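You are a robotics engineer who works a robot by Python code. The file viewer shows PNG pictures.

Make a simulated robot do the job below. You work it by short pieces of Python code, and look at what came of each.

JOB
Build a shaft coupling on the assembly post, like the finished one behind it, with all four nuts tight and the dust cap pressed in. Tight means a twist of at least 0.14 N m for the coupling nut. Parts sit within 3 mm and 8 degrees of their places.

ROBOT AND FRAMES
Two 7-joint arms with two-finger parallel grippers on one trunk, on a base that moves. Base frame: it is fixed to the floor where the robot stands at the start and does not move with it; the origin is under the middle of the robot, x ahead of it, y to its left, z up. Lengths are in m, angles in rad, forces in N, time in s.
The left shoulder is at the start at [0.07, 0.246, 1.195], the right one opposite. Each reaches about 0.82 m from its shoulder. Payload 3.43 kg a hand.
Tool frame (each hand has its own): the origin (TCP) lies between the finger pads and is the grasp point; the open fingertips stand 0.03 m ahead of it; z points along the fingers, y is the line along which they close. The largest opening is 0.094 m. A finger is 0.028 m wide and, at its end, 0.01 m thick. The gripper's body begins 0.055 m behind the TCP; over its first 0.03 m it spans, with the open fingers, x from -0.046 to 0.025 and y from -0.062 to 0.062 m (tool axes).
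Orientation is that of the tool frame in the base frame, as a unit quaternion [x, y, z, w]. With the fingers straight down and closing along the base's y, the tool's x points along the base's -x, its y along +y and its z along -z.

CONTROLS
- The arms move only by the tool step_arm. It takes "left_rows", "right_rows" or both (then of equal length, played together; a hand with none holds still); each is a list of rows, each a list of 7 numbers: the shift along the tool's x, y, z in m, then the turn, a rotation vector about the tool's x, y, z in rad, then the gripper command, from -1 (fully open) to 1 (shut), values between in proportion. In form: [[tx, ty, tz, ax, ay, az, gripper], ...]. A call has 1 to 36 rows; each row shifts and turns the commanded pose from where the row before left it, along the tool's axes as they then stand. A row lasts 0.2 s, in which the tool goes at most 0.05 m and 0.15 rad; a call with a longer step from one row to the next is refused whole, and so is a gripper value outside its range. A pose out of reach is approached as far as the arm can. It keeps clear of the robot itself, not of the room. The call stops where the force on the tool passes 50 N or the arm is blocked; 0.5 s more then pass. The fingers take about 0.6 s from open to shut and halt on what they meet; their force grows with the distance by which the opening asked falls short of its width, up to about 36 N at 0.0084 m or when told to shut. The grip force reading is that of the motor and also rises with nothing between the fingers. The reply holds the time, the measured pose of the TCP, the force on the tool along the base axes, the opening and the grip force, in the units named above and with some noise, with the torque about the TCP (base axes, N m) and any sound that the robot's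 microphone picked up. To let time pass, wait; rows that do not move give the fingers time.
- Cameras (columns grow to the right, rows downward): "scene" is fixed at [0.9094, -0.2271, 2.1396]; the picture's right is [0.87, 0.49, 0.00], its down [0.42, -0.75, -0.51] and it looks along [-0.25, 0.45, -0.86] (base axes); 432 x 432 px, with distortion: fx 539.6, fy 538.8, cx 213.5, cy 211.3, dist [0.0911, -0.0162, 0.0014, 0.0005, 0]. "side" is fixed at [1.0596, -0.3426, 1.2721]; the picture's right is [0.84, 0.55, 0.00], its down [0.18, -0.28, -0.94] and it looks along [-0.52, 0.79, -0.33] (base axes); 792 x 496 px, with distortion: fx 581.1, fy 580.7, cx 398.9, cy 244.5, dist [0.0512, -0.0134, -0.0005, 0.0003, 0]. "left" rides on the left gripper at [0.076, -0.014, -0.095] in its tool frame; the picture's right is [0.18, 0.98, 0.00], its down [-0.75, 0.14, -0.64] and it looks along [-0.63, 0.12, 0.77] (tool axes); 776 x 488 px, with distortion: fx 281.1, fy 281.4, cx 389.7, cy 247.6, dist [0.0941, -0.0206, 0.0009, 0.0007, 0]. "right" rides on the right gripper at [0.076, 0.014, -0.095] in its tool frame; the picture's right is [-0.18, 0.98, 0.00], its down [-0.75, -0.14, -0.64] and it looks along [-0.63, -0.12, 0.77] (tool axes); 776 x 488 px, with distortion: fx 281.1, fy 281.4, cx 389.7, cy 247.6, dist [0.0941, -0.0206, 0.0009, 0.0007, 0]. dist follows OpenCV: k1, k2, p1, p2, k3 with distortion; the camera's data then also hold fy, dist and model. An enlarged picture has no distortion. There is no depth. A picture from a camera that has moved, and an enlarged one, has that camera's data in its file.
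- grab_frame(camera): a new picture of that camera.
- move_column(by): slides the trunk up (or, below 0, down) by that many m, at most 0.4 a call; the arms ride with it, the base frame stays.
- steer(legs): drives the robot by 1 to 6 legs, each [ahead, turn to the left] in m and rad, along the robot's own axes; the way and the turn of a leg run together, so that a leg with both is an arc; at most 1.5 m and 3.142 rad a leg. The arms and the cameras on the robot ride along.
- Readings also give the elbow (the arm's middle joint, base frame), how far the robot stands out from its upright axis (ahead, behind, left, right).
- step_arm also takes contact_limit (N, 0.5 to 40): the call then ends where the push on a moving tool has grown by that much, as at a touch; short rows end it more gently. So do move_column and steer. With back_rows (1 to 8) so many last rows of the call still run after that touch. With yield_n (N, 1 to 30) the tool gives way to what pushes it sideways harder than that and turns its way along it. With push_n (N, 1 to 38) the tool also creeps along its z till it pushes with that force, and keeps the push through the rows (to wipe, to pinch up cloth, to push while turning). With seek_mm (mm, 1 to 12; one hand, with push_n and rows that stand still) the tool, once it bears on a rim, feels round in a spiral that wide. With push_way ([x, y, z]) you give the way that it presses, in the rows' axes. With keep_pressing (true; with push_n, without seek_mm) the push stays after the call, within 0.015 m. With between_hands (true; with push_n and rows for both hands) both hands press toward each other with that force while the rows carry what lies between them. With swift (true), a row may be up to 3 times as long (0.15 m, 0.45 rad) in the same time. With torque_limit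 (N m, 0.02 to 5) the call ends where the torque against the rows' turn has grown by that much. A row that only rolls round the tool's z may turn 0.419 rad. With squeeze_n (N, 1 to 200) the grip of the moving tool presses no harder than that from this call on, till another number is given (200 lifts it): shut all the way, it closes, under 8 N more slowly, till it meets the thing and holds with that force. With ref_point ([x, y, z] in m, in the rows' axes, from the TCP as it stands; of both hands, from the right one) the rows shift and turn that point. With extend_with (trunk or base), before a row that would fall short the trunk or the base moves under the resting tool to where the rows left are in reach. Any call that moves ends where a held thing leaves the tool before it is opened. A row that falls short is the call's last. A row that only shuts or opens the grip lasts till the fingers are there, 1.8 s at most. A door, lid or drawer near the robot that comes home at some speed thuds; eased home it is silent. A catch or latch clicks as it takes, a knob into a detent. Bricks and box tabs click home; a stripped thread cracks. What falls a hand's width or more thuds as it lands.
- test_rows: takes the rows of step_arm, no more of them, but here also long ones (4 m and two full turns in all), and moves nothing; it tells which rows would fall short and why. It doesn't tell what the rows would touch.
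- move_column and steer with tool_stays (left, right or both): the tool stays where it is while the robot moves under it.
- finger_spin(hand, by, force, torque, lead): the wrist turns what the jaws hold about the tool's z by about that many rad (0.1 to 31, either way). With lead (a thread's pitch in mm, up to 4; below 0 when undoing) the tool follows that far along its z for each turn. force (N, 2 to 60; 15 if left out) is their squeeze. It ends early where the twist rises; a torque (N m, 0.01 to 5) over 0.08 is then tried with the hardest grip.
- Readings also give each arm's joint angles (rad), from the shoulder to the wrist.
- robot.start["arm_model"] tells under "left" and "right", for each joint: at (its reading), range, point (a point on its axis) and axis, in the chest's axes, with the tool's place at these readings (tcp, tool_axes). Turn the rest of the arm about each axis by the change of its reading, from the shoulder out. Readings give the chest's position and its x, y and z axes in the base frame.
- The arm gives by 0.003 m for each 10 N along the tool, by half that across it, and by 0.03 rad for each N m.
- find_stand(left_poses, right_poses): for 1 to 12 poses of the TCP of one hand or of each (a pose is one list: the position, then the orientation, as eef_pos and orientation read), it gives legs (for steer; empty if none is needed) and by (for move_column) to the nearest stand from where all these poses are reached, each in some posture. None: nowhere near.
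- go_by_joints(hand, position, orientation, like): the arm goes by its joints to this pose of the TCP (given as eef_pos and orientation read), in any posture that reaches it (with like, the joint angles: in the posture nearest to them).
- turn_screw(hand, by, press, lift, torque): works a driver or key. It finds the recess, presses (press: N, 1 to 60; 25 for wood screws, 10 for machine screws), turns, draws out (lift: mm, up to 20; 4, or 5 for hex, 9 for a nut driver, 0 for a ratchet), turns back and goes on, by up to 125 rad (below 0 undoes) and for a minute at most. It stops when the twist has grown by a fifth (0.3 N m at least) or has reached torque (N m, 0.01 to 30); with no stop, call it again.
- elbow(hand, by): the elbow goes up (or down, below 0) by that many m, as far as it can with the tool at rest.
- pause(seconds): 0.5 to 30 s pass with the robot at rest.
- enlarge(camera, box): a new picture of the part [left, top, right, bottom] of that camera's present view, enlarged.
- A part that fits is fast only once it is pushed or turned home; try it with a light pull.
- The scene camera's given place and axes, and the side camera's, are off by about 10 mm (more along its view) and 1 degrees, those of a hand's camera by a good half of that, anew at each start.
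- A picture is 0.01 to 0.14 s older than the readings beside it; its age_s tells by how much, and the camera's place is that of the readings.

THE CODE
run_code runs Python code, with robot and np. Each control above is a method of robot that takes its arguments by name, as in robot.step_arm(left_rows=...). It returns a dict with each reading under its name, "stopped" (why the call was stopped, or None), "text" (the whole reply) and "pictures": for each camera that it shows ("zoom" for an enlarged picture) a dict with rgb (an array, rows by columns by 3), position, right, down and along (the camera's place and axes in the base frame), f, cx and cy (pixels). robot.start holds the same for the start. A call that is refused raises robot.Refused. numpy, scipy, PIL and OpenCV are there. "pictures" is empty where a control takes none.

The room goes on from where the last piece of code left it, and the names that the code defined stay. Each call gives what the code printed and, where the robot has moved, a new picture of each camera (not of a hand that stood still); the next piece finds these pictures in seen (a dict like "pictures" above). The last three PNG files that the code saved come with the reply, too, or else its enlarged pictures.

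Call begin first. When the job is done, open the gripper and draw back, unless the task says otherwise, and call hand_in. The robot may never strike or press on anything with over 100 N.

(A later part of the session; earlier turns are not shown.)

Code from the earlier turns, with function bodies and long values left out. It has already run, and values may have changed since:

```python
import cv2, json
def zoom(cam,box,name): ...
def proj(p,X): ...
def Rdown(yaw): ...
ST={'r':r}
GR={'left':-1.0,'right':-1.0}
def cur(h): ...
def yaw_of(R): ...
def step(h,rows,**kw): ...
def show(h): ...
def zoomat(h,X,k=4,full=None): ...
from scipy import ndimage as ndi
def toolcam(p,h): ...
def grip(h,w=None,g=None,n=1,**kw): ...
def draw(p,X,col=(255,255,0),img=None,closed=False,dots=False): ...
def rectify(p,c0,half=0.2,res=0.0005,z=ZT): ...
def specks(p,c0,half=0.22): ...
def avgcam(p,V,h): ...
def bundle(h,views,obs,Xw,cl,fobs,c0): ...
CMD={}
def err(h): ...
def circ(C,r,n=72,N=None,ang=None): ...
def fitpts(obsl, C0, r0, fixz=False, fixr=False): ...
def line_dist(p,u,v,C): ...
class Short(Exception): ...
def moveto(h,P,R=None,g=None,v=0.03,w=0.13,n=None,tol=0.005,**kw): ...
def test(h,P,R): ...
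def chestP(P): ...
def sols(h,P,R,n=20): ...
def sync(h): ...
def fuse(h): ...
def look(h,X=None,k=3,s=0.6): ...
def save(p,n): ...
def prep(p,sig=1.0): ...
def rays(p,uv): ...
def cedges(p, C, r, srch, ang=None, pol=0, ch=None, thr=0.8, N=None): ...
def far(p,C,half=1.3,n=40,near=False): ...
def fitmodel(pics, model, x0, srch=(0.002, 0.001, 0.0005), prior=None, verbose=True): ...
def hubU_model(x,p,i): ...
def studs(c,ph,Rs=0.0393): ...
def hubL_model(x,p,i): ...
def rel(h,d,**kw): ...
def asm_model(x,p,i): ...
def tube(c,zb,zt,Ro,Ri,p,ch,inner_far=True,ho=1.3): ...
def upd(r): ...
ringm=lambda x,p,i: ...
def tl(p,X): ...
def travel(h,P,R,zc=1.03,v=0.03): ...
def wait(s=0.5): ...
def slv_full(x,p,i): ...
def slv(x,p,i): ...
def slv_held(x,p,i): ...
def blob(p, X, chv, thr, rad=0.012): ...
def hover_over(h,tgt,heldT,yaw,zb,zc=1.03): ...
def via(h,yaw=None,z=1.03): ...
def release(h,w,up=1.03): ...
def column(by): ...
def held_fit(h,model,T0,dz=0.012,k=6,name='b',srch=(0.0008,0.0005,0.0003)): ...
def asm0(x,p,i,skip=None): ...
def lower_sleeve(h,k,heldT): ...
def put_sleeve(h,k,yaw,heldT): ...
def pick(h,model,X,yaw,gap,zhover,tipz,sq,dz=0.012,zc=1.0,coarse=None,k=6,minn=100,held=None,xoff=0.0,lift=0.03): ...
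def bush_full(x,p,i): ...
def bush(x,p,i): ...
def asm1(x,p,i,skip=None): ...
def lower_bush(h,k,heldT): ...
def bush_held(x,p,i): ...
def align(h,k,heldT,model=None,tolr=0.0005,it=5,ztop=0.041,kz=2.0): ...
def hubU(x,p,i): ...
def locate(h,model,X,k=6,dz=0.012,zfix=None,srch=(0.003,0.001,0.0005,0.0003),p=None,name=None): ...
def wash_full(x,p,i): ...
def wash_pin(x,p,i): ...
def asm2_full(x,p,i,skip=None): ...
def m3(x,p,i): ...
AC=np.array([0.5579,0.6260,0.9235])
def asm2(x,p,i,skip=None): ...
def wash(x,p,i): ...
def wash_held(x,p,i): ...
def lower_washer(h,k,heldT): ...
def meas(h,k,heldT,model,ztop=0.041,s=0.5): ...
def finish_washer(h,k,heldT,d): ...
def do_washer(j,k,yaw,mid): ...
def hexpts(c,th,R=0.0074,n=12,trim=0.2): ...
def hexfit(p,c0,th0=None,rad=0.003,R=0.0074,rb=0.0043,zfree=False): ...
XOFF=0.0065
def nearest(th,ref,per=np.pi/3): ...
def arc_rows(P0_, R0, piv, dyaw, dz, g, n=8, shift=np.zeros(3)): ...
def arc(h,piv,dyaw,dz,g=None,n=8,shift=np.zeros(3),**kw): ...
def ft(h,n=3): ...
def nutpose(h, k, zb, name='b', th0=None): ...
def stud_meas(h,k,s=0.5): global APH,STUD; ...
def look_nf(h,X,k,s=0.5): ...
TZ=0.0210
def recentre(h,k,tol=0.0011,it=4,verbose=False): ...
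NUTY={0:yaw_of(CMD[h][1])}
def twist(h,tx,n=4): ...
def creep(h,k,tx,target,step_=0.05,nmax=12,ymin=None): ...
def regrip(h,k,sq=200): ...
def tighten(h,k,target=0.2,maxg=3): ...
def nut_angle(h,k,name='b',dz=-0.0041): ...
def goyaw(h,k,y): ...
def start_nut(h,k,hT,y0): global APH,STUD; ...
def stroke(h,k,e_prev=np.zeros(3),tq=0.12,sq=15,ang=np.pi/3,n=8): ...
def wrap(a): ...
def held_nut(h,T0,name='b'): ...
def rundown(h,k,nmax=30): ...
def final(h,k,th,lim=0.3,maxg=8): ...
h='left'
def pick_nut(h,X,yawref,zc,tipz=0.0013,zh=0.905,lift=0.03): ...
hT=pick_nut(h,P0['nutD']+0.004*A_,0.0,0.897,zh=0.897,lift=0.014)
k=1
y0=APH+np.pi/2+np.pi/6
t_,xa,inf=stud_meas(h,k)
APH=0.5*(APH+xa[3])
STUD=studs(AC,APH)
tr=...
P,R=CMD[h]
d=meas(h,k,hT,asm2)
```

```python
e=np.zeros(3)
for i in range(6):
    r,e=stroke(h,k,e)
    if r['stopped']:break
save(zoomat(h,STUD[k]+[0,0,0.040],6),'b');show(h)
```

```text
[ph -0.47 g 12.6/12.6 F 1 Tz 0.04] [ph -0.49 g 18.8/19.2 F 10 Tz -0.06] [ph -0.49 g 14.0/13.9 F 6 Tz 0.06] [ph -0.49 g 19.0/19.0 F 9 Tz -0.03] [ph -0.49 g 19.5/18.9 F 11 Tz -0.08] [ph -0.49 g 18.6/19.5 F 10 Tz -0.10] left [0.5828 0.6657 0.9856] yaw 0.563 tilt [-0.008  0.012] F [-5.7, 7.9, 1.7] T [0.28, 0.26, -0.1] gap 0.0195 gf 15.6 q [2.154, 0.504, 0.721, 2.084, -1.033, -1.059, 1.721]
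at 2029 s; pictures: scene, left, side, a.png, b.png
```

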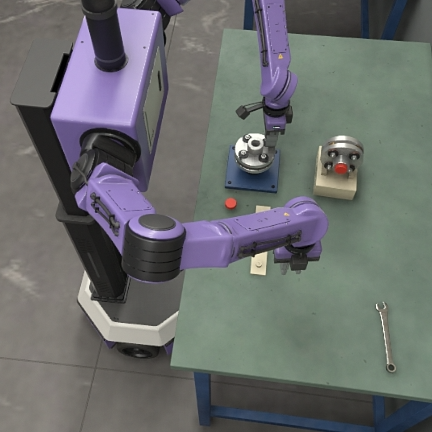

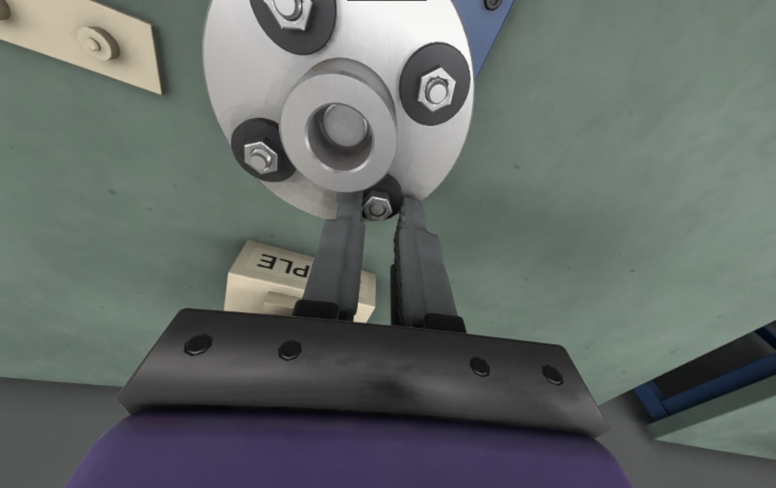

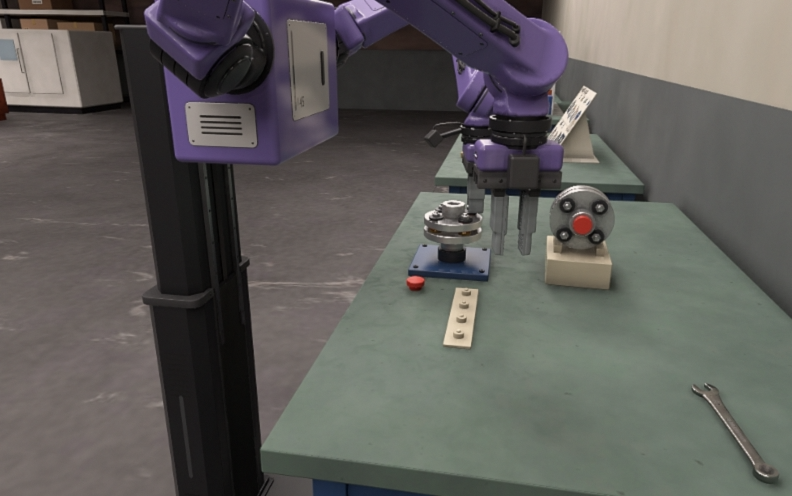

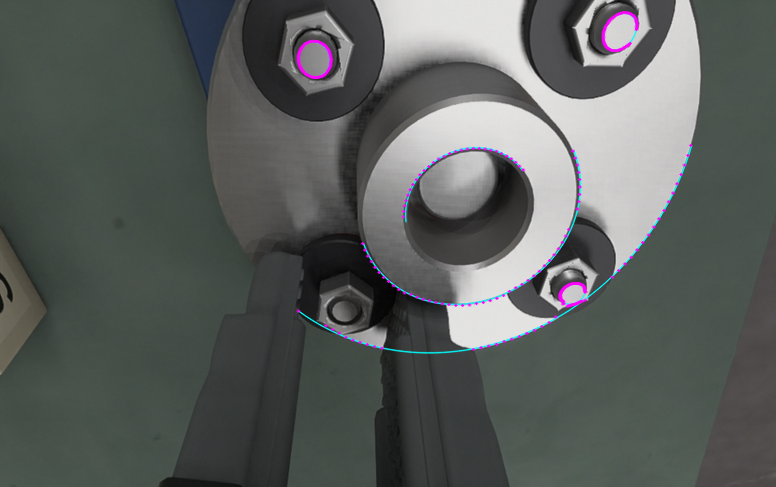

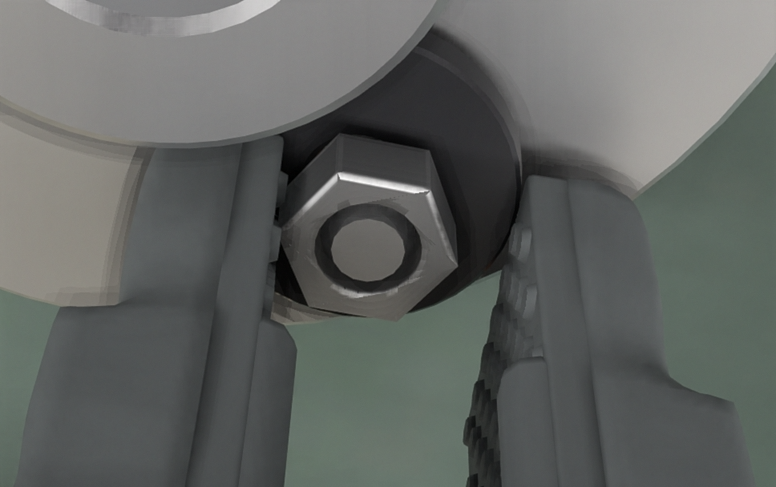

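```python
print('TZ',TZ,CMD[h][0],cur(h)[0])
grip(h,0.0215);wait(0.5);show(h)
t_,xa,inf=stud_meas(h,k);print(t_*1000,xa)
save(zoomat(h,STUD[k]+[0,0,0.040],6),'b')
zoom('side',[430,185,500,235],'c.png')
```

```text
TZ 0.021 [0.5829 0.6639 0.9851] [0.5828 0.6657 0.9856]
left [0.5842 0.6662 0.9868] yaw 0.559 tilt [-0.013  0.023] F [-0.34, 0.4, 0.12] T [-0.03, -0.03, 0.02] gap 0.022 gf 0.2 q [2.159, 0.496, 0.716, 2.082, -1.026, -1.065, 1.717]
[10.3371 -1.2704 21.538 ] [ 0.5573  0.6249  0.924  -0.4814]
at 2034 s; pictures: scene, side, a.png, b.png, c.png
```

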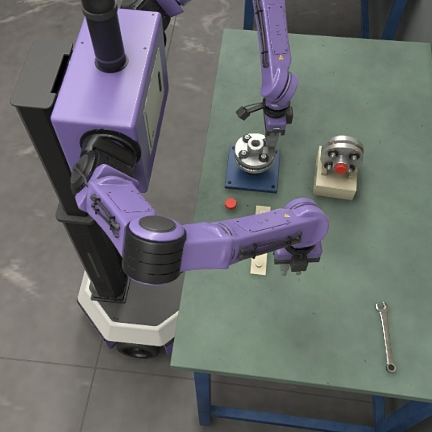

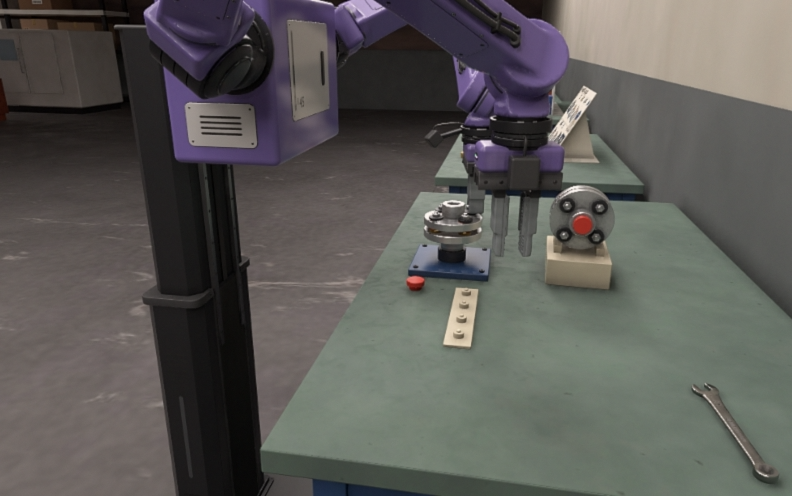

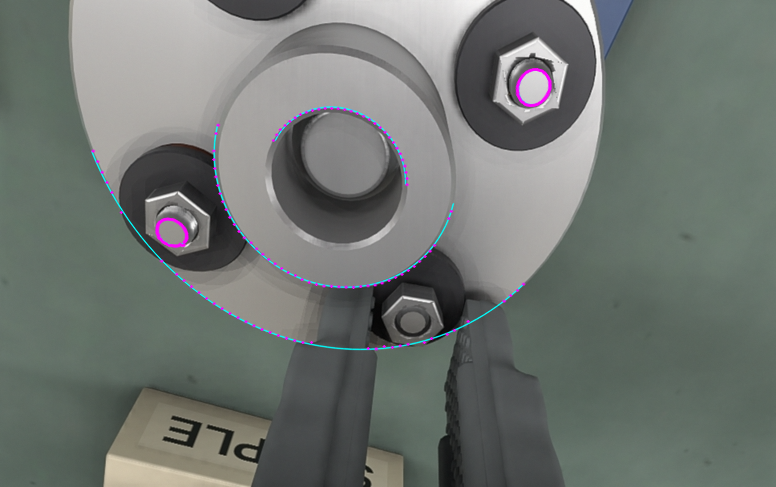

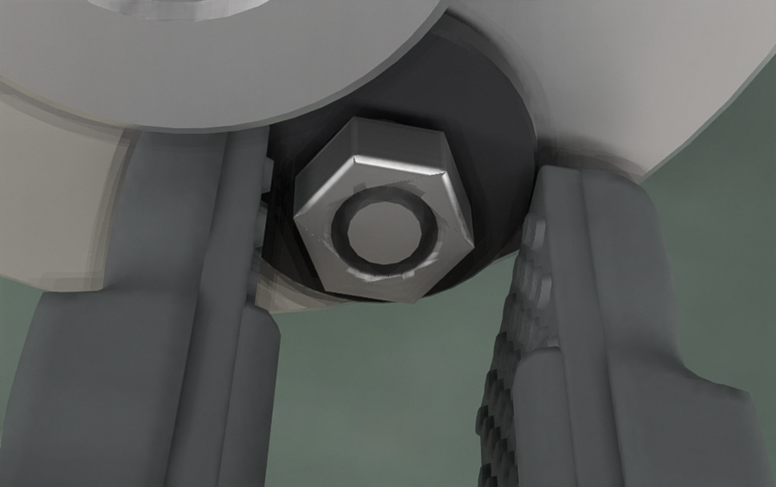

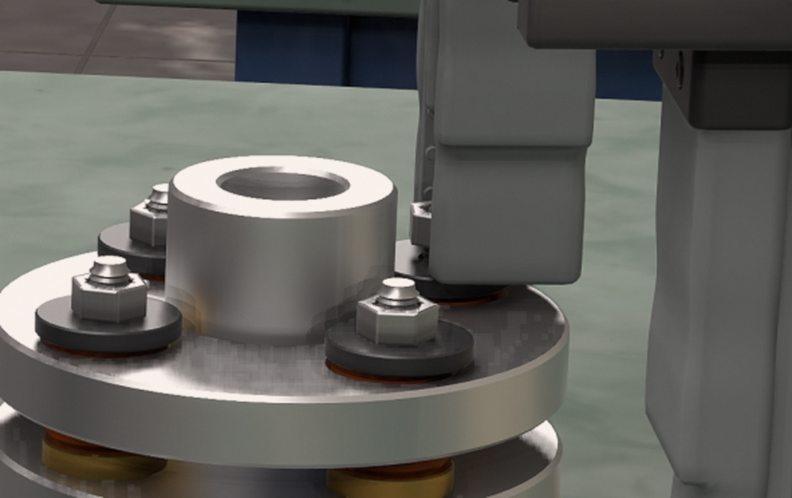

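```python
rel(h,[0,0,0.003],n=2,tol=0.01) if (cur(h)[1]*CMD[h][1].inv()).magnitude()<0.02 else step(h,[[0,0,-0.003,0,0,0,GR[h]]])
wait(0.5);sync(h);show(h)
moveto(h,CMD[h][0],Rdown(yaw_of(CMD[h][1])),n=2);wait(0.5);show(h)
TZ=0.0232
t_=goyaw(h,k,APH+np.pi/2);print(t_*1000);show(h)
th=nut_angle(h,k,dz=0.0005);print(th)
```

```text
left [0.5855 0.6637 0.987 ] yaw 0.561 tilt [-0.002  0.001] F [-0.13, 0.26, -0.06] T [-0.01, 0.03, -0.01] gap 0.022 gf 0.1 q [2.157, 0.508, 0.723, 2.086, -1.03, -1.047, 1.705]
left [0.5855 0.6638 0.987 ] yaw 0.563 tilt [-0.001  0.002] F [-0.08, -0.21, -0.22] T [0.04, -0.02, -0.01] gap 0.022 gf 0.0 q [2.157, 0.508, 0.723, 2.086, -1.03, -1.047, 1.705]
[ 6.7601  0.6558 23.8752]
left [0.5804 0.6658 0.9895] yaw 1.085 tilt [-0.001  0.002] F [0.14, -0.02, -0.35] T [-0.02, -0.01, 0.02] gap 0.0219 gf 0.0 q [2.243, 0.445, 0.634, 2.11, -0.981, -0.941, 2.166]
  nut top dz 0.40 mm, angle 0.000, to hub 0.481, ph -0.481 score 1.76
(np.float64(0.0), np.float64(0.00039999999999999975), np.float64(-0.4809274457770742))
at 2041 s; pictures: scene, left, side, a.png, b.png
```

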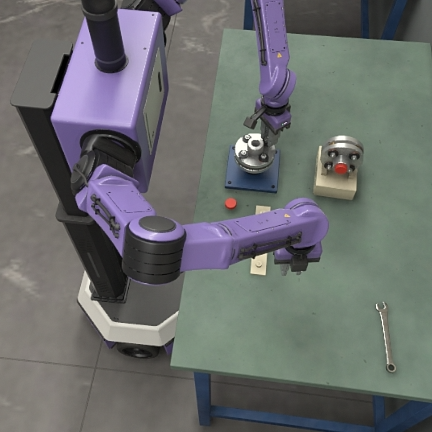

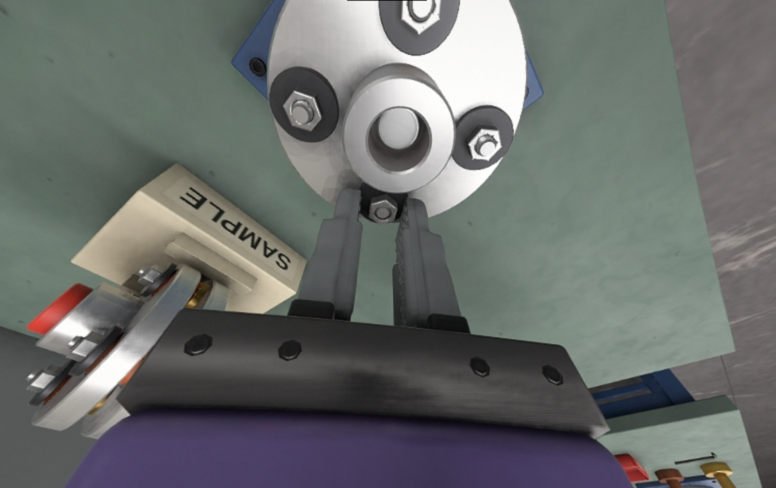

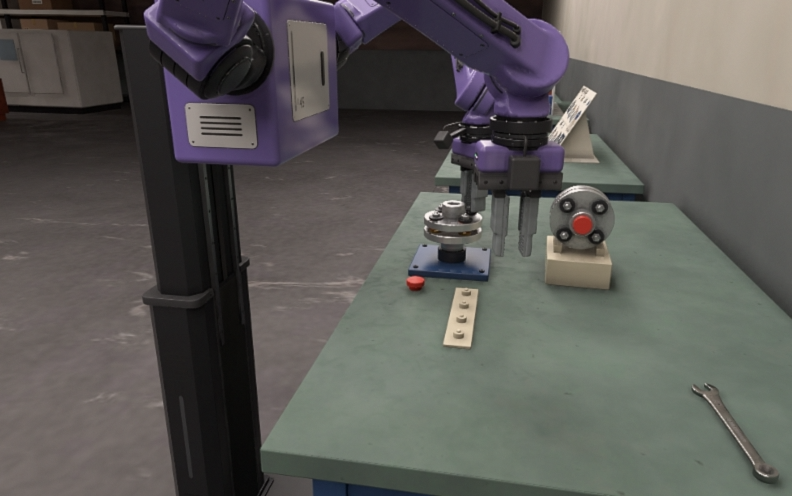

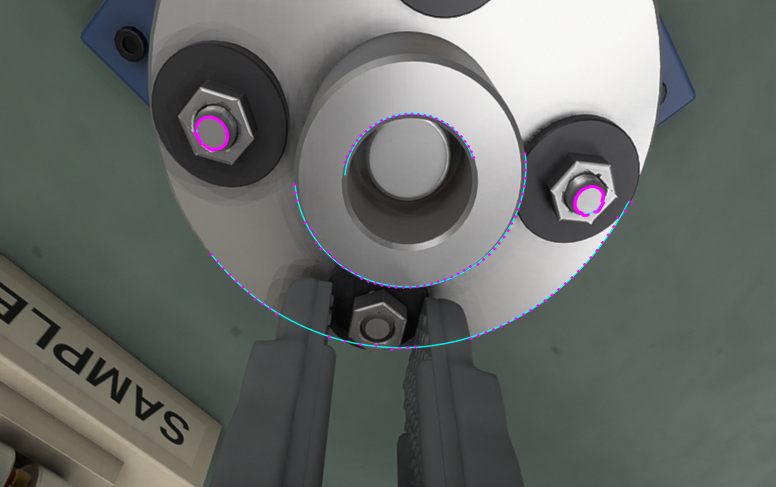

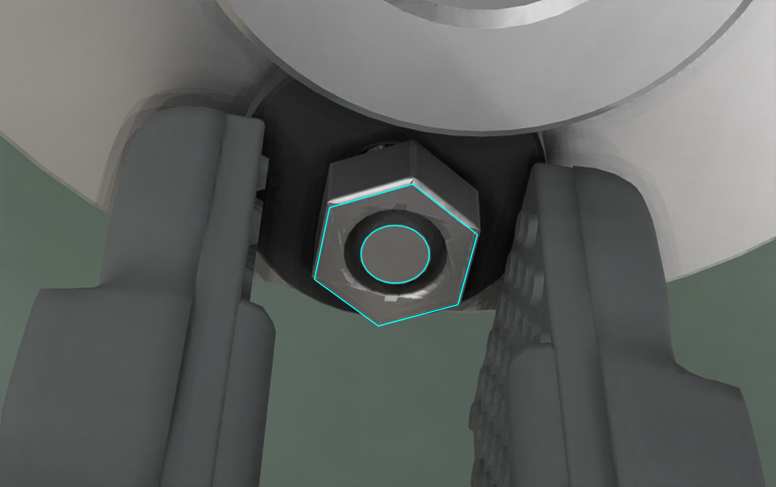

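```python
NUTY[k]=1.047
r,e=stroke(h,k,ang=1.047-0.563,n=4)
NUTY[k]=1.61
for i in range(4):
    r,e=stroke(h,k,e)
    if r['stopped']:break
save(zoomat(h,STUD[k]+[0,0,0.040],6),'b');show(h)
```

```text
[ph -0.48 g 12.7/12.7 F 2 Tz 0.01] [ph -0.48 g 12.7/12.7 F 1 Tz -0.01] [ph -0.48 g 12.6/12.6 F 1 Tz -0.01] [ph -0.48 g 12.8/12.8 F 3 Tz 0.02] [ph -0.47 g 12.6/12.5 F 1 Tz -0.01] left [0.5801 0.6639 0.9883] yaw 0.563 tilt [0.001 0.002] F [-0.7, -1.0, 0.5] T [-0.05, 0.02, -0.01] gap 0.0125 gf 13.1 q [2.169, 0.524, 0.719, 2.108, -1.04, -1.049, 1.719]
at 2075 s; pictures: scene, left, side, a.png, b.png
```

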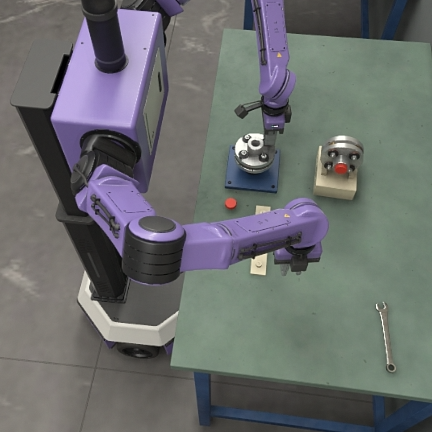

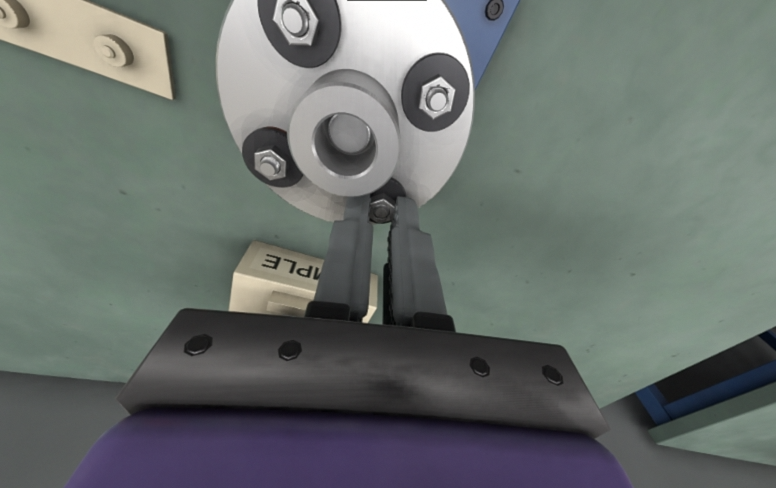

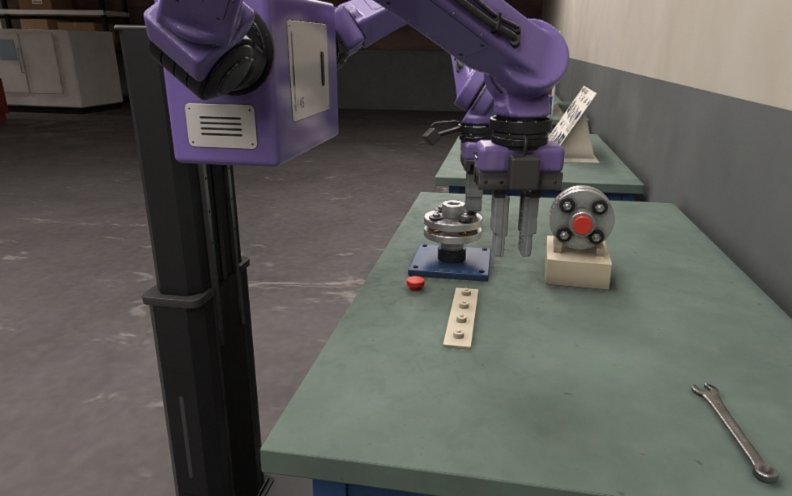

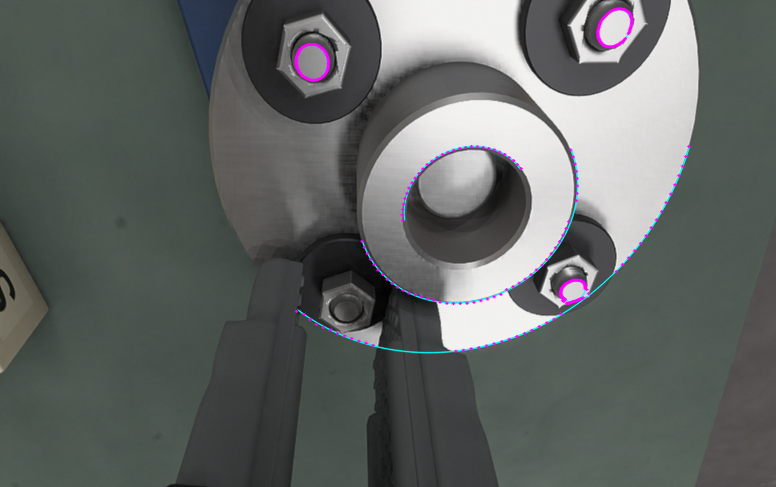

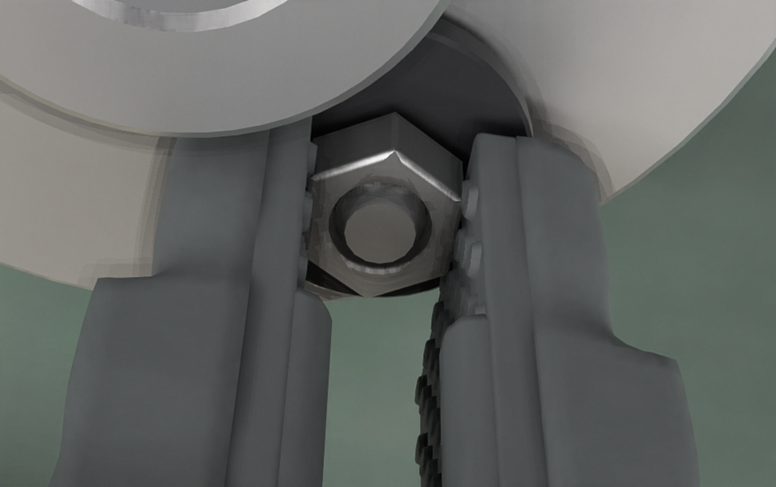

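```python
TZ=0.0228
for i in range(22):
    r,e=stroke(h,k,e)
    if r['stopped'] or r[h+'_finger_gap']>0.0135:break
yf=yaw_of(cur(h)[1]);print('strokes',i+1,yf,r['stopped'])
save(zoomat(h,STUD[k]+[0,0,0.040],6),'b');show(h)
```

```text
[ph -0.47 g 12.6/12.6 F 3 Tz 0.00] [ph -0.46 g 12.6/12.6 F 1 Tz 0.04] [ph -0.44 g 12.5/12.4 F 1 Tz 0.01] [ph -0.44 g 12.5/12.5 F 2 Tz 0.02] [ph -0.44 g 12.7/12.7 F 2 Tz 0.01] [ph -0.43 g 13.1/13.1 F 2 Tz 0.04] [ph -0.43 g 12.5/12.5 F 3 Tz -0.02] [ph -0.42 g 12.6/12.5 F 1 Tz 0.00] [ph -0.42 g 12.7/12.7 F 3 Tz 0.03] [ph -0.42 g 12.4/12.4 F 1 Tz -0.01] [ph -0.42 g 12.6/12.6 F 2 Tz -0.01] [ph -0.42 g 12.6/12.6 F 2 Tz 0.02] [ph -0.42 g 12.6/12.6 F 2 Tz 0.05] [ph -0.42 g 12.6/13.4 F 4 Tz 0.13] [ph -0.43 g 13.6/13.5 F 2 Tz 0.11] [ph -0.43 g 13.4/13.3 F 2 Tz 0.09] [ph -0.43 g 13.3/13.1 F 2 Tz 0.12] STOP: stopped in row 8 (left hand): the torque grew by the amount asked; the commanded pose is now the measured one
[ph -0.44 g 13.1/12.6 F 1 Tz 0.04] strokes 18 0.5739084128205798 stopped in row 8 (left hand): the torque grew by the amount asked; the commanded pose is now the measured one
left [0.5805 0.6655 0.9881] yaw 0.574 tilt [ 0.001 -0.002] F [-0.3, 0.2, 1.4] T [-0.02, 0.02, 0.04] gap 0.0126 gf 13.7 q [2.126, 0.562, 0.754, 2.11, -1.075, -1.089, 1.756]
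at 2200 s; pictures: scene, side, a.png, b.png
```

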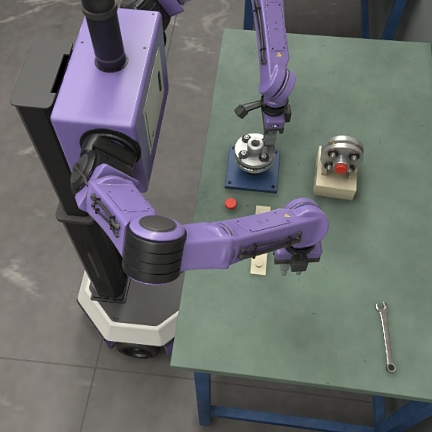

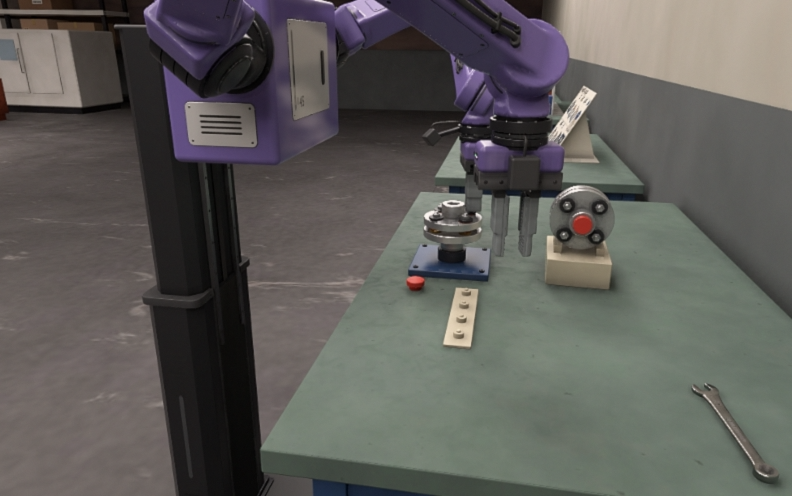

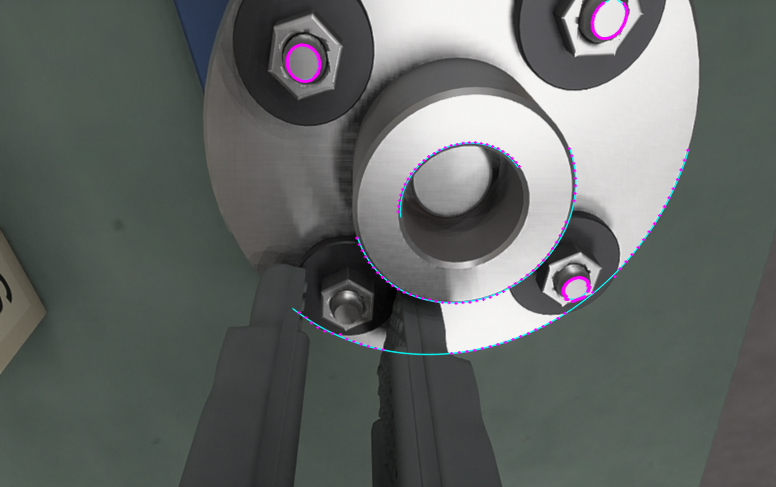

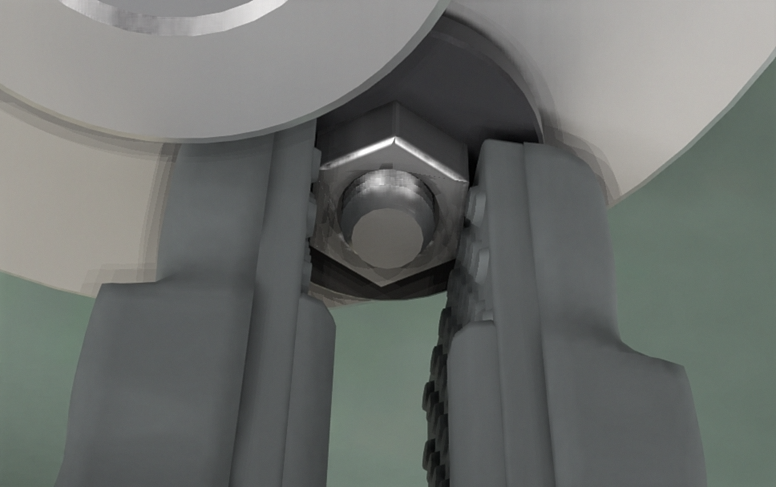

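```python
TZ=0.0222
goyaw(h,k,APH+k*np.pi/2);th=nut_angle(h,k,dz=-0.0035)
print(final(h,k,yf));show(h)
```

```text
nut top dz -3.40 mm, angle 0.654, to hub 0.054, ph -0.446 score 1.83
grip at 0.50 gap 12.4: asked 1.05 turned 1.03 gap 12.4 free ph -0.446 [0.03, -0.07, 0.19]
STOP: stopped in row 5 (left hand): the torque grew by the amount asked; the commanded pose is now the measured one
grip at 0.51 gap 12.1: asked 1.05 turned 0.26 gap 12.3 stop ph -0.465 [0.01, 0.0, 0.04]
STOP: stopped in row 3 (left hand): the torque grew by the amount asked; the commanded pose is now the measured one
grip at 0.30 gap 12.1: asked 0.92 turned 0.09 gap 12.2 stop ph -0.474 [-0.04, -0.03, 0.05]
STOP: stopped in row 3 (left hand): the torque grew by the amount asked; the commanded pose is now the measured one
grip at 0.26 gap 12.2: asked 0.88 turned 0.10 gap 12.0 stop ph -0.484 [-0.03, -0.02, 0.06]
  nut top dz -3.50 mm, angle 0.262, to hub 0.750, ph -0.488 score 1.98
True
left [0.5789 0.6667 0.9872] yaw 1.094 tilt [ 0.008 -0.002] F [-0.08, -0.29, -0.16] T [-0.01, 0.0, -0.01] gap 0.0214 gf 0.1 q [2.203, 0.492, 0.665, 2.117, -1.04, -0.976, 2.217]
at 2234 s; pictures: scene, left, side, a.png, b.png
```

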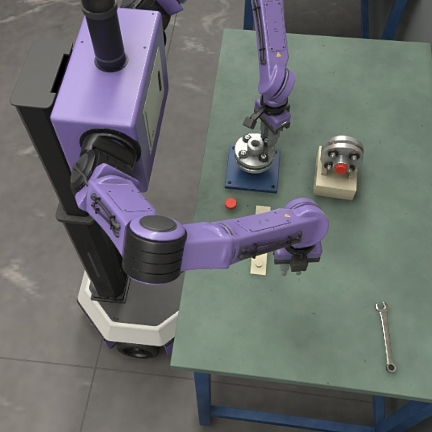

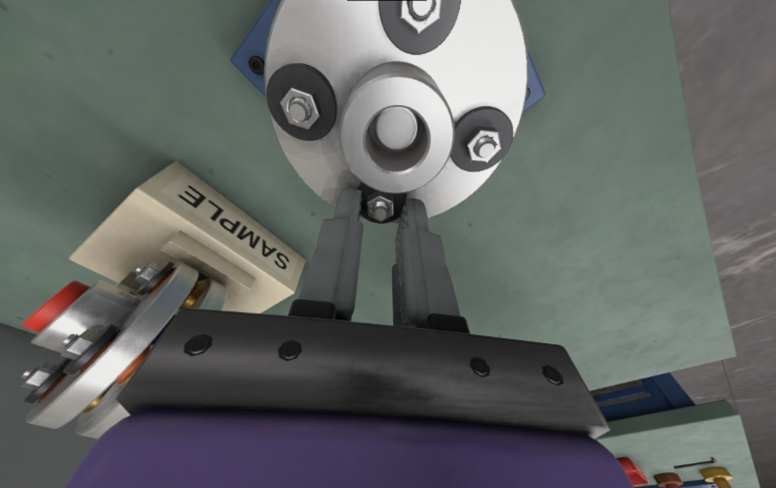

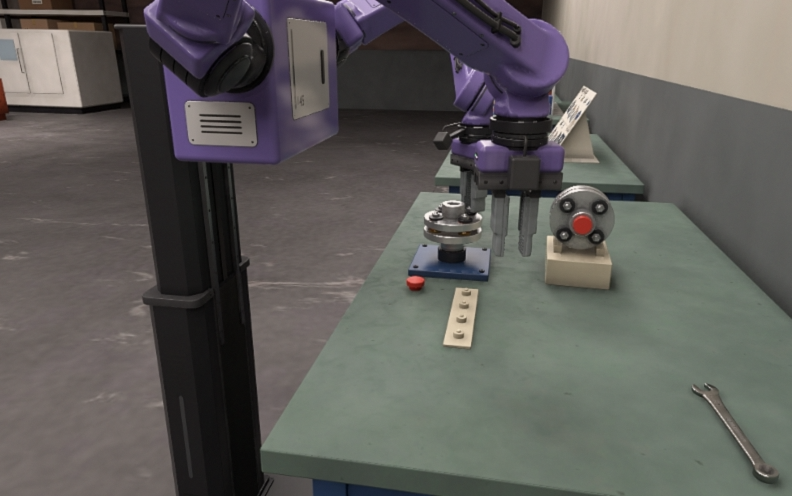

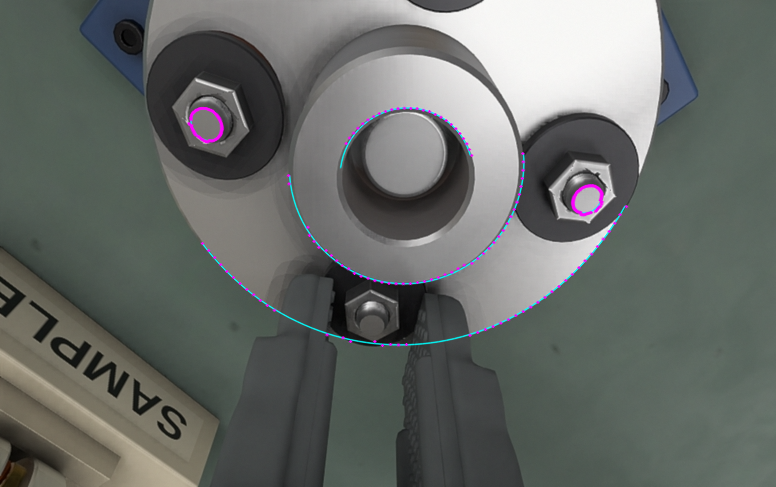

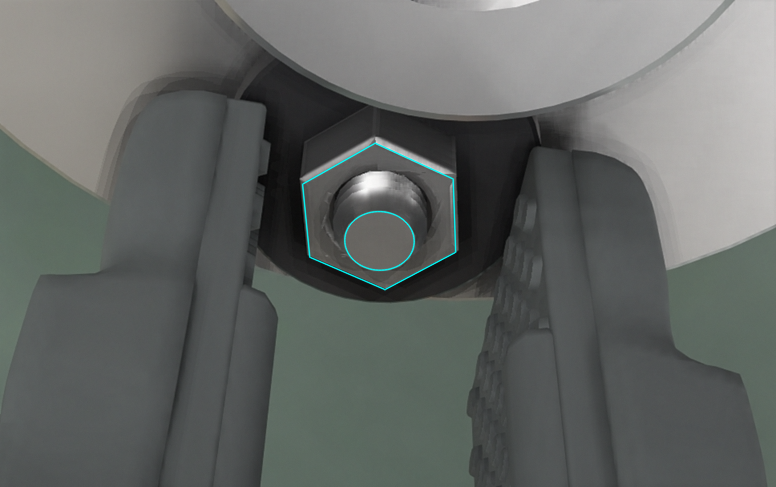

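```python
def static_check(h,k,th,lim=0.28):
    cen=APH+k*np.pi/2;y=nearest(th,cen+0.11)
    t_=goyaw(h,k,y);grip(h,g=1,squeeze_n=200);wait(0.5)
    for i in range(10):
        P,R=CMD[h];arc(h,P+R.apply([t_[0],0,0]),-0.025,0,n=1)
        F,Tq=ft(h,1);Tn=Tq-np.cross(cur(h)[1].apply([t_[0],0,0]),F)
        print('  yaw %.3f F %s Tz %.3f about nut %.3f gap %.1f'%(yaw_of(cur(h)[1]),F.round(1),Tq[2],Tn[2],ST['r'][h+'_finger_gap']*1000))
        if Tn[2]>lim or np.linalg.norm(F)>12:break
    goyaw(h,k,cen);return nut_angle(h,k,dz=-0.0037)
print(static_check(h,k,0.262))
```

```text
yaw 1.294 F [ 0.4 -0.4  0.5] Tz 0.100 about nut 0.096 gap 11.8
  yaw 1.270 F [ 0.4 -0.4  0.4] Tz 0.080 about nut 0.077 gap 11.8
  yaw 1.240 F [2.  0.8 0.5] Tz 0.150 about nut 0.138 gap 11.9
  yaw 1.215 F [ 0.7 -0.3 -0.2] Tz 0.090 about nut 0.084 gap 11.9
  yaw 1.195 F [ 0.1 -0.1  0. ] Tz 0.100 about nut 0.099 gap 11.9
  yaw 1.172 F [-0.  -0.2  0.5] Tz 0.120 about nut 0.120 gap 12.3
  yaw 1.141 F [ 0.1 -0.2  0.1] Tz 0.120 about nut 0.119 gap 12.3
  yaw 1.120 F [0.4 0.  0.8] Tz 0.150 about nut 0.148 gap 12.3
  yaw 1.094 F [ 0.  -0.3  0.4] Tz 0.170 about nut 0.169 gap 12.3
  yaw 1.068 F [ 0.  -0.3  0.1] Tz 0.140 about nut 0.139 gap 12.3
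  nut top dz -3.60 mm, angle 0.105, to hub 0.593, ph -0.488 score 2.00
(np.float64(0.10471975511965977), np.float64(-0.0036000000000000025), np.float64(-0.48785248549839516))
at 2251 s; pictures: scene, side, a.png, b.png
```

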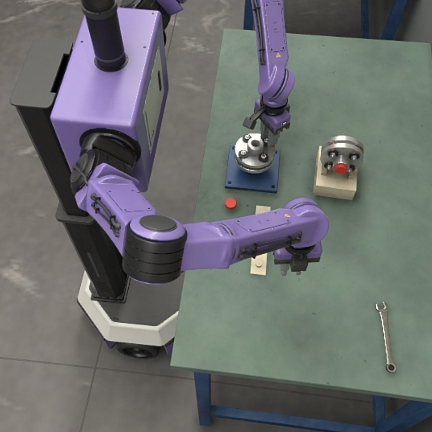

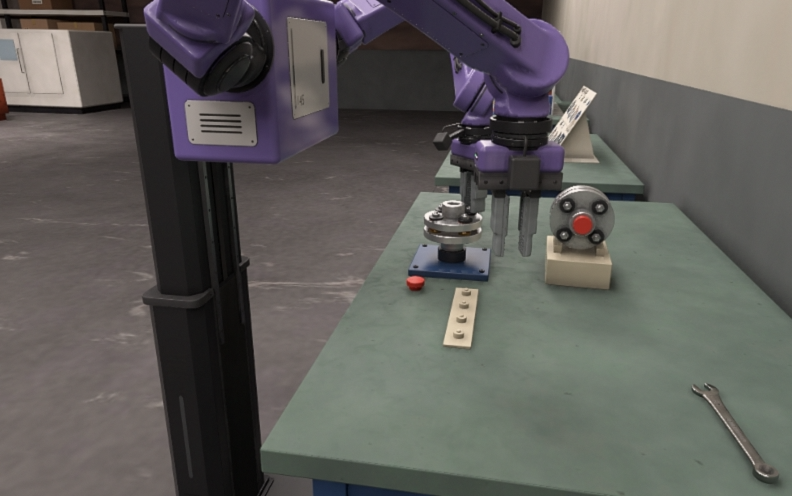

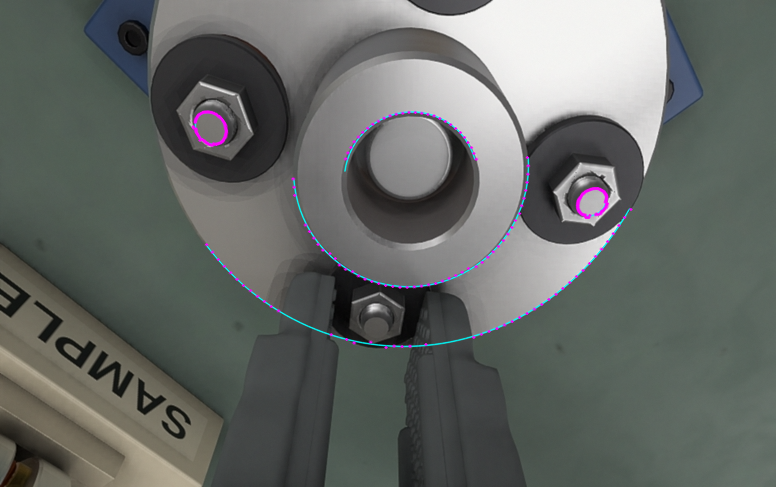

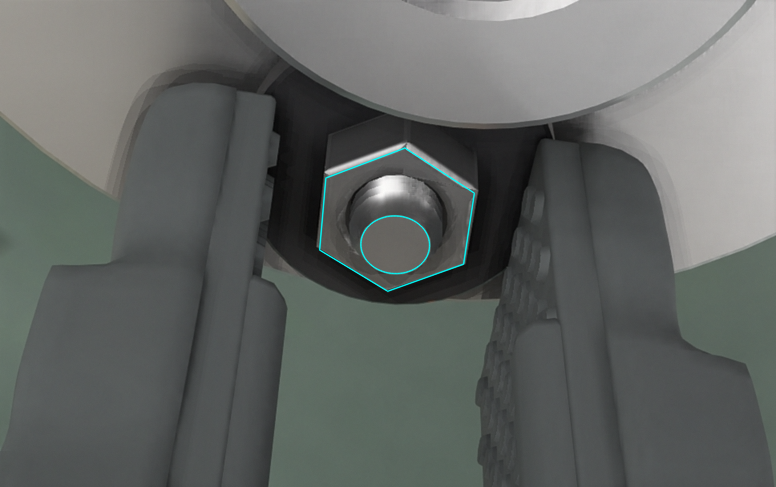

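```python
def slow(h,k,th,lim=0.26,da=0.05,nmax=16):
    cen=APH+k*np.pi/2;y=nearest(th,cen+0.11)
    t_=goyaw(h,k,y);grip(h,g=1,squeeze_n=200);wait(0.5);F0,T0=ft(h,2);print('start',y-cen,F0,T0)
    res=[]
    for i in range(nmax):
        if wrap(yaw_of(CMD[h][1])-cen)-da<-0.62:break
        P,R=CMD[h];r=arc(h,P+R.apply([t_[0],0,0]),-da,0,n=1);t1=r[h+'_wrist_torque'][2]
        F,Tq=ft(h,2);Tn=Tq-np.cross(cur(h)[1].apply([t_[0],0,0]),F);gp=ST['r'][h+'_finger_gap']
        print('  yaw %.3f F %s Tz first %.2f, rest %.3f gap %.1f'%(yaw_of(cur(h)[1]),F.round(1),t1,Tn[2],gp*1000));res.append(Tn[2])
        if Tn[2]>lim or np.linalg.norm(F)>12 or gp>0.0136:break
    goyaw(h,k,cen);return nut_angle(h,k,dz=-0.0037),res
o=slow(h,k,0.105)
```

```text
start 0.06915371091401434 [1.45  1.405 3.12 ] [ 0.035 -0.035 -0.06 ]
  yaw 1.113 F [1.7 1.6 0.4] Tz first 0.20, rest 0.134 gap 12.5
  yaw 1.063 F [ 0.9 -0.4  0.9] Tz first 0.26, rest 0.113 gap 12.2
  yaw 1.013 F [ 0.4 -0.4  0. ] Tz first 0.28, rest 0.131 gap 12.3
  yaw 0.963 F [2.1 1.  0.8] Tz first 0.17, rest 0.137 gap 12.3
  yaw 0.914 F [2.5 0.8 0.6] Tz first 0.31, rest 0.150 gap 12.6
  yaw 0.860 F [ 0.2 -0.3  0.5] Tz first 0.26, rest 0.123 gap 12.8
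  yaw 0.807 F [ 0.6 -0.2  0.6] Tz first 0.29, rest 0.126 gap 12.7
  yaw 0.764 F [2.3 0.6 0.6] Tz first 0.26, rest 0.127 gap 12.8
  yaw 0.715 F [ 0.2 -0.7  0. ] Tz first 0.27, rest 0.121 gap 13.0
  yaw 0.662 F [ 0.2 -0.3  0.3] Tz first 0.24, rest 0.137 gap 13.4
  yaw 0.614 F [ 0.6 -0.6  0.1] Tz first 0.25, rest 0.120 gap 13.7
  nut top dz -3.60 mm, angle 0.942, to hub 0.384, ph -0.489 score 1.90
at 2277 s; pictures: scene, side, a.png, b.png
```

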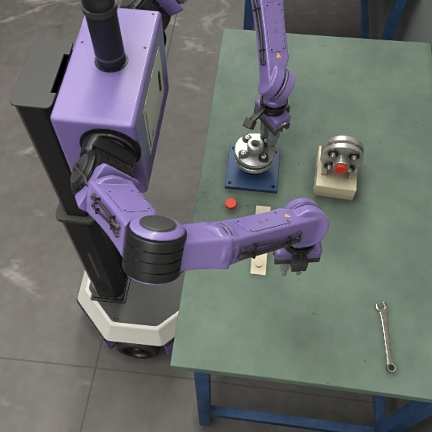

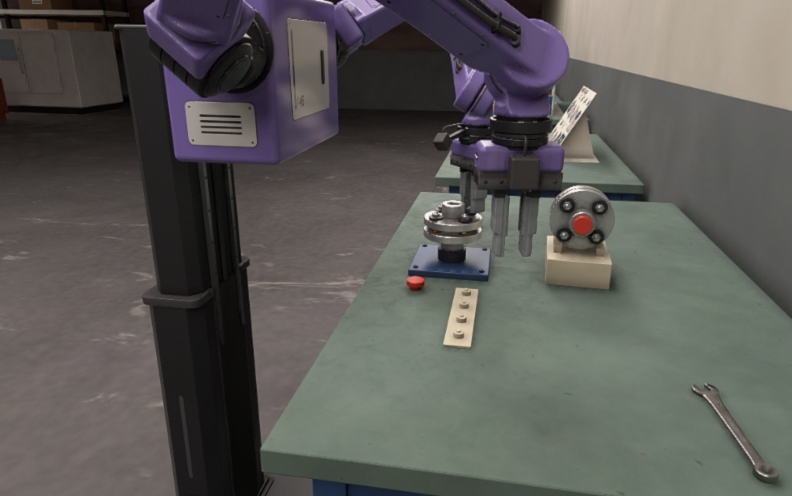

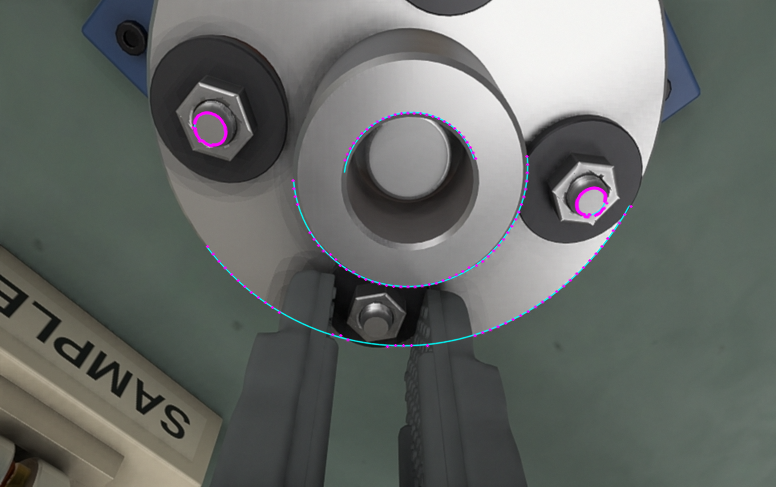

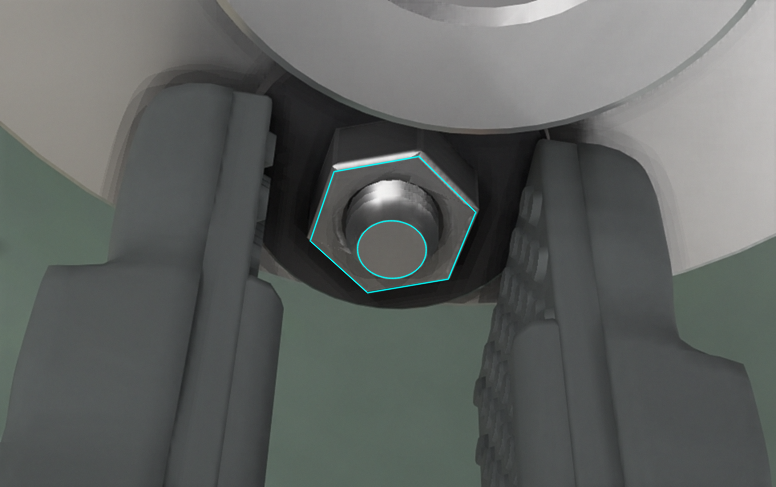

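```python
def nut_fine(h,k,dz=-0.0036,rep=2):
    from scipy.optimize import minimize
    out=[]
    for _ in range(rep):
        th0,z0,ph=nut_angle(h,k,dz=dz)
        p=look_nf(h,STUD[k]+[0,0,0.039],6)
        t_,xa,inf=stud_meas(h,k);top=p['tcp']+p['Rtool'].apply(t_)
        x,inf=fitmodel([p],lambda x,p,i:[dict(C=np.r_[x,top[2]],r=0.0029)],top[:2],srch=(0.0008,0.0004),verbose=False);top[:2]=x
        L=prep(p)[...,0];g=np.sqrt(np.hypot(cv2.Sobel(L,cv2.CV_32F,1,0),cv2.Sobel(L,cv2.CV_32F,0,1))/8);G=cv2.GaussianBlur(g,(0,0),2)
        def sc(v):
            uv=proj(p,hexpts(top+[v[1]*1e-3,v[2]*1e-3,v[3]*1e-3],v[0]*0.1,0.0073)[0]);return -ndi.map_coordinates(G,uv[:,::-1].T,order=1,mode='nearest').mean()
        v0=np.array([th0*10,0,0,z0*1000]);rr=minimize(sc,v0,method='Nelder-Mead',options=dict(initial_simplex=np.vstack([v0,v0+0.15*np.eye(4)])))
        out.append([rr.x[0]*0.1,xa[3]])
    out=np.array(out);print('fine',out.tolist());return out.mean(0)
a0=nut_fine(h,k)
cen=APH+k*np.pi/2;y=nearest(a0[0],cen+0.11)
t_=goyaw(h,k,y);grip(h,g=1,squeeze_n=200);wait(0.5);print(ft(h,2),y-cen)
for i in range(7):
    P,R=CMD[h];r=arc(h,P+R.apply([t_[0],0,0]),-0.05,0,n=15)
    print('yaw %.3f'%yaw_of(cur(h)[1]),r[h+'_wrist_torque'],r[h+'_force'],r[h+'_finger_gap'])
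goyaw(h,k,cen);a1=nut_fine(h,k);print(a0,a1)
```

```text
  nut top dz -3.70 mm, angle 0.942, to hub 0.384, ph -0.488 score 1.93
  nut top dz -3.70 mm, angle 0.942, to hub 0.384, ph -0.488 score 1.91
fine [[0.9361122729076321, -0.4884274527875895], [0.9361314556286997, -0.4886136327077198]]
(array([ 0.08 , -0.095,  0.525]), array([ 0.   , -0.045, -0.025])) -0.1461394788399497
yaw 0.898 [-0.07, -0.04, 0.17] [1.7, -3.3, 0.6] 0.0124
yaw 0.851 [-0.17, -0.07, 0.17] [2.1, -2.5, 0.3] 0.0125
yaw 0.801 [-0.08, -0.01, 0.14] [2.3, -1.2, 2.4] 0.0125
yaw 0.750 [-0.14, -0.11, 0.28] [2.5, -2.6, 1.0] 0.0122
yaw 0.702 [-0.17, -0.12, 0.2] [4.4, -3.8, 0.2] 0.0122
yaw 0.654 [-0.19, -0.12, 0.27] [3.2, -4.3, 0.0] 0.0122
yaw 0.601 [-0.23, -0.09, 0.34] [4.1, -4.1, -0.4] 0.0123
  nut top dz -3.70 mm, angle 0.681, to hub 0.119, ph -0.486 score 1.86
  nut top dz -3.70 mm, angle 0.681, to hub 0.119, ph -0.486 score 1.91
fine [[0.6761102590042739, -0.4862120358253572], [0.6749741960779759, -0.4859434071987666]]
[ 0.9361 -0.4885] [ 0.6755 -0.4861]
at 2316 s; pictures: scene, side, b.png, a.png
```

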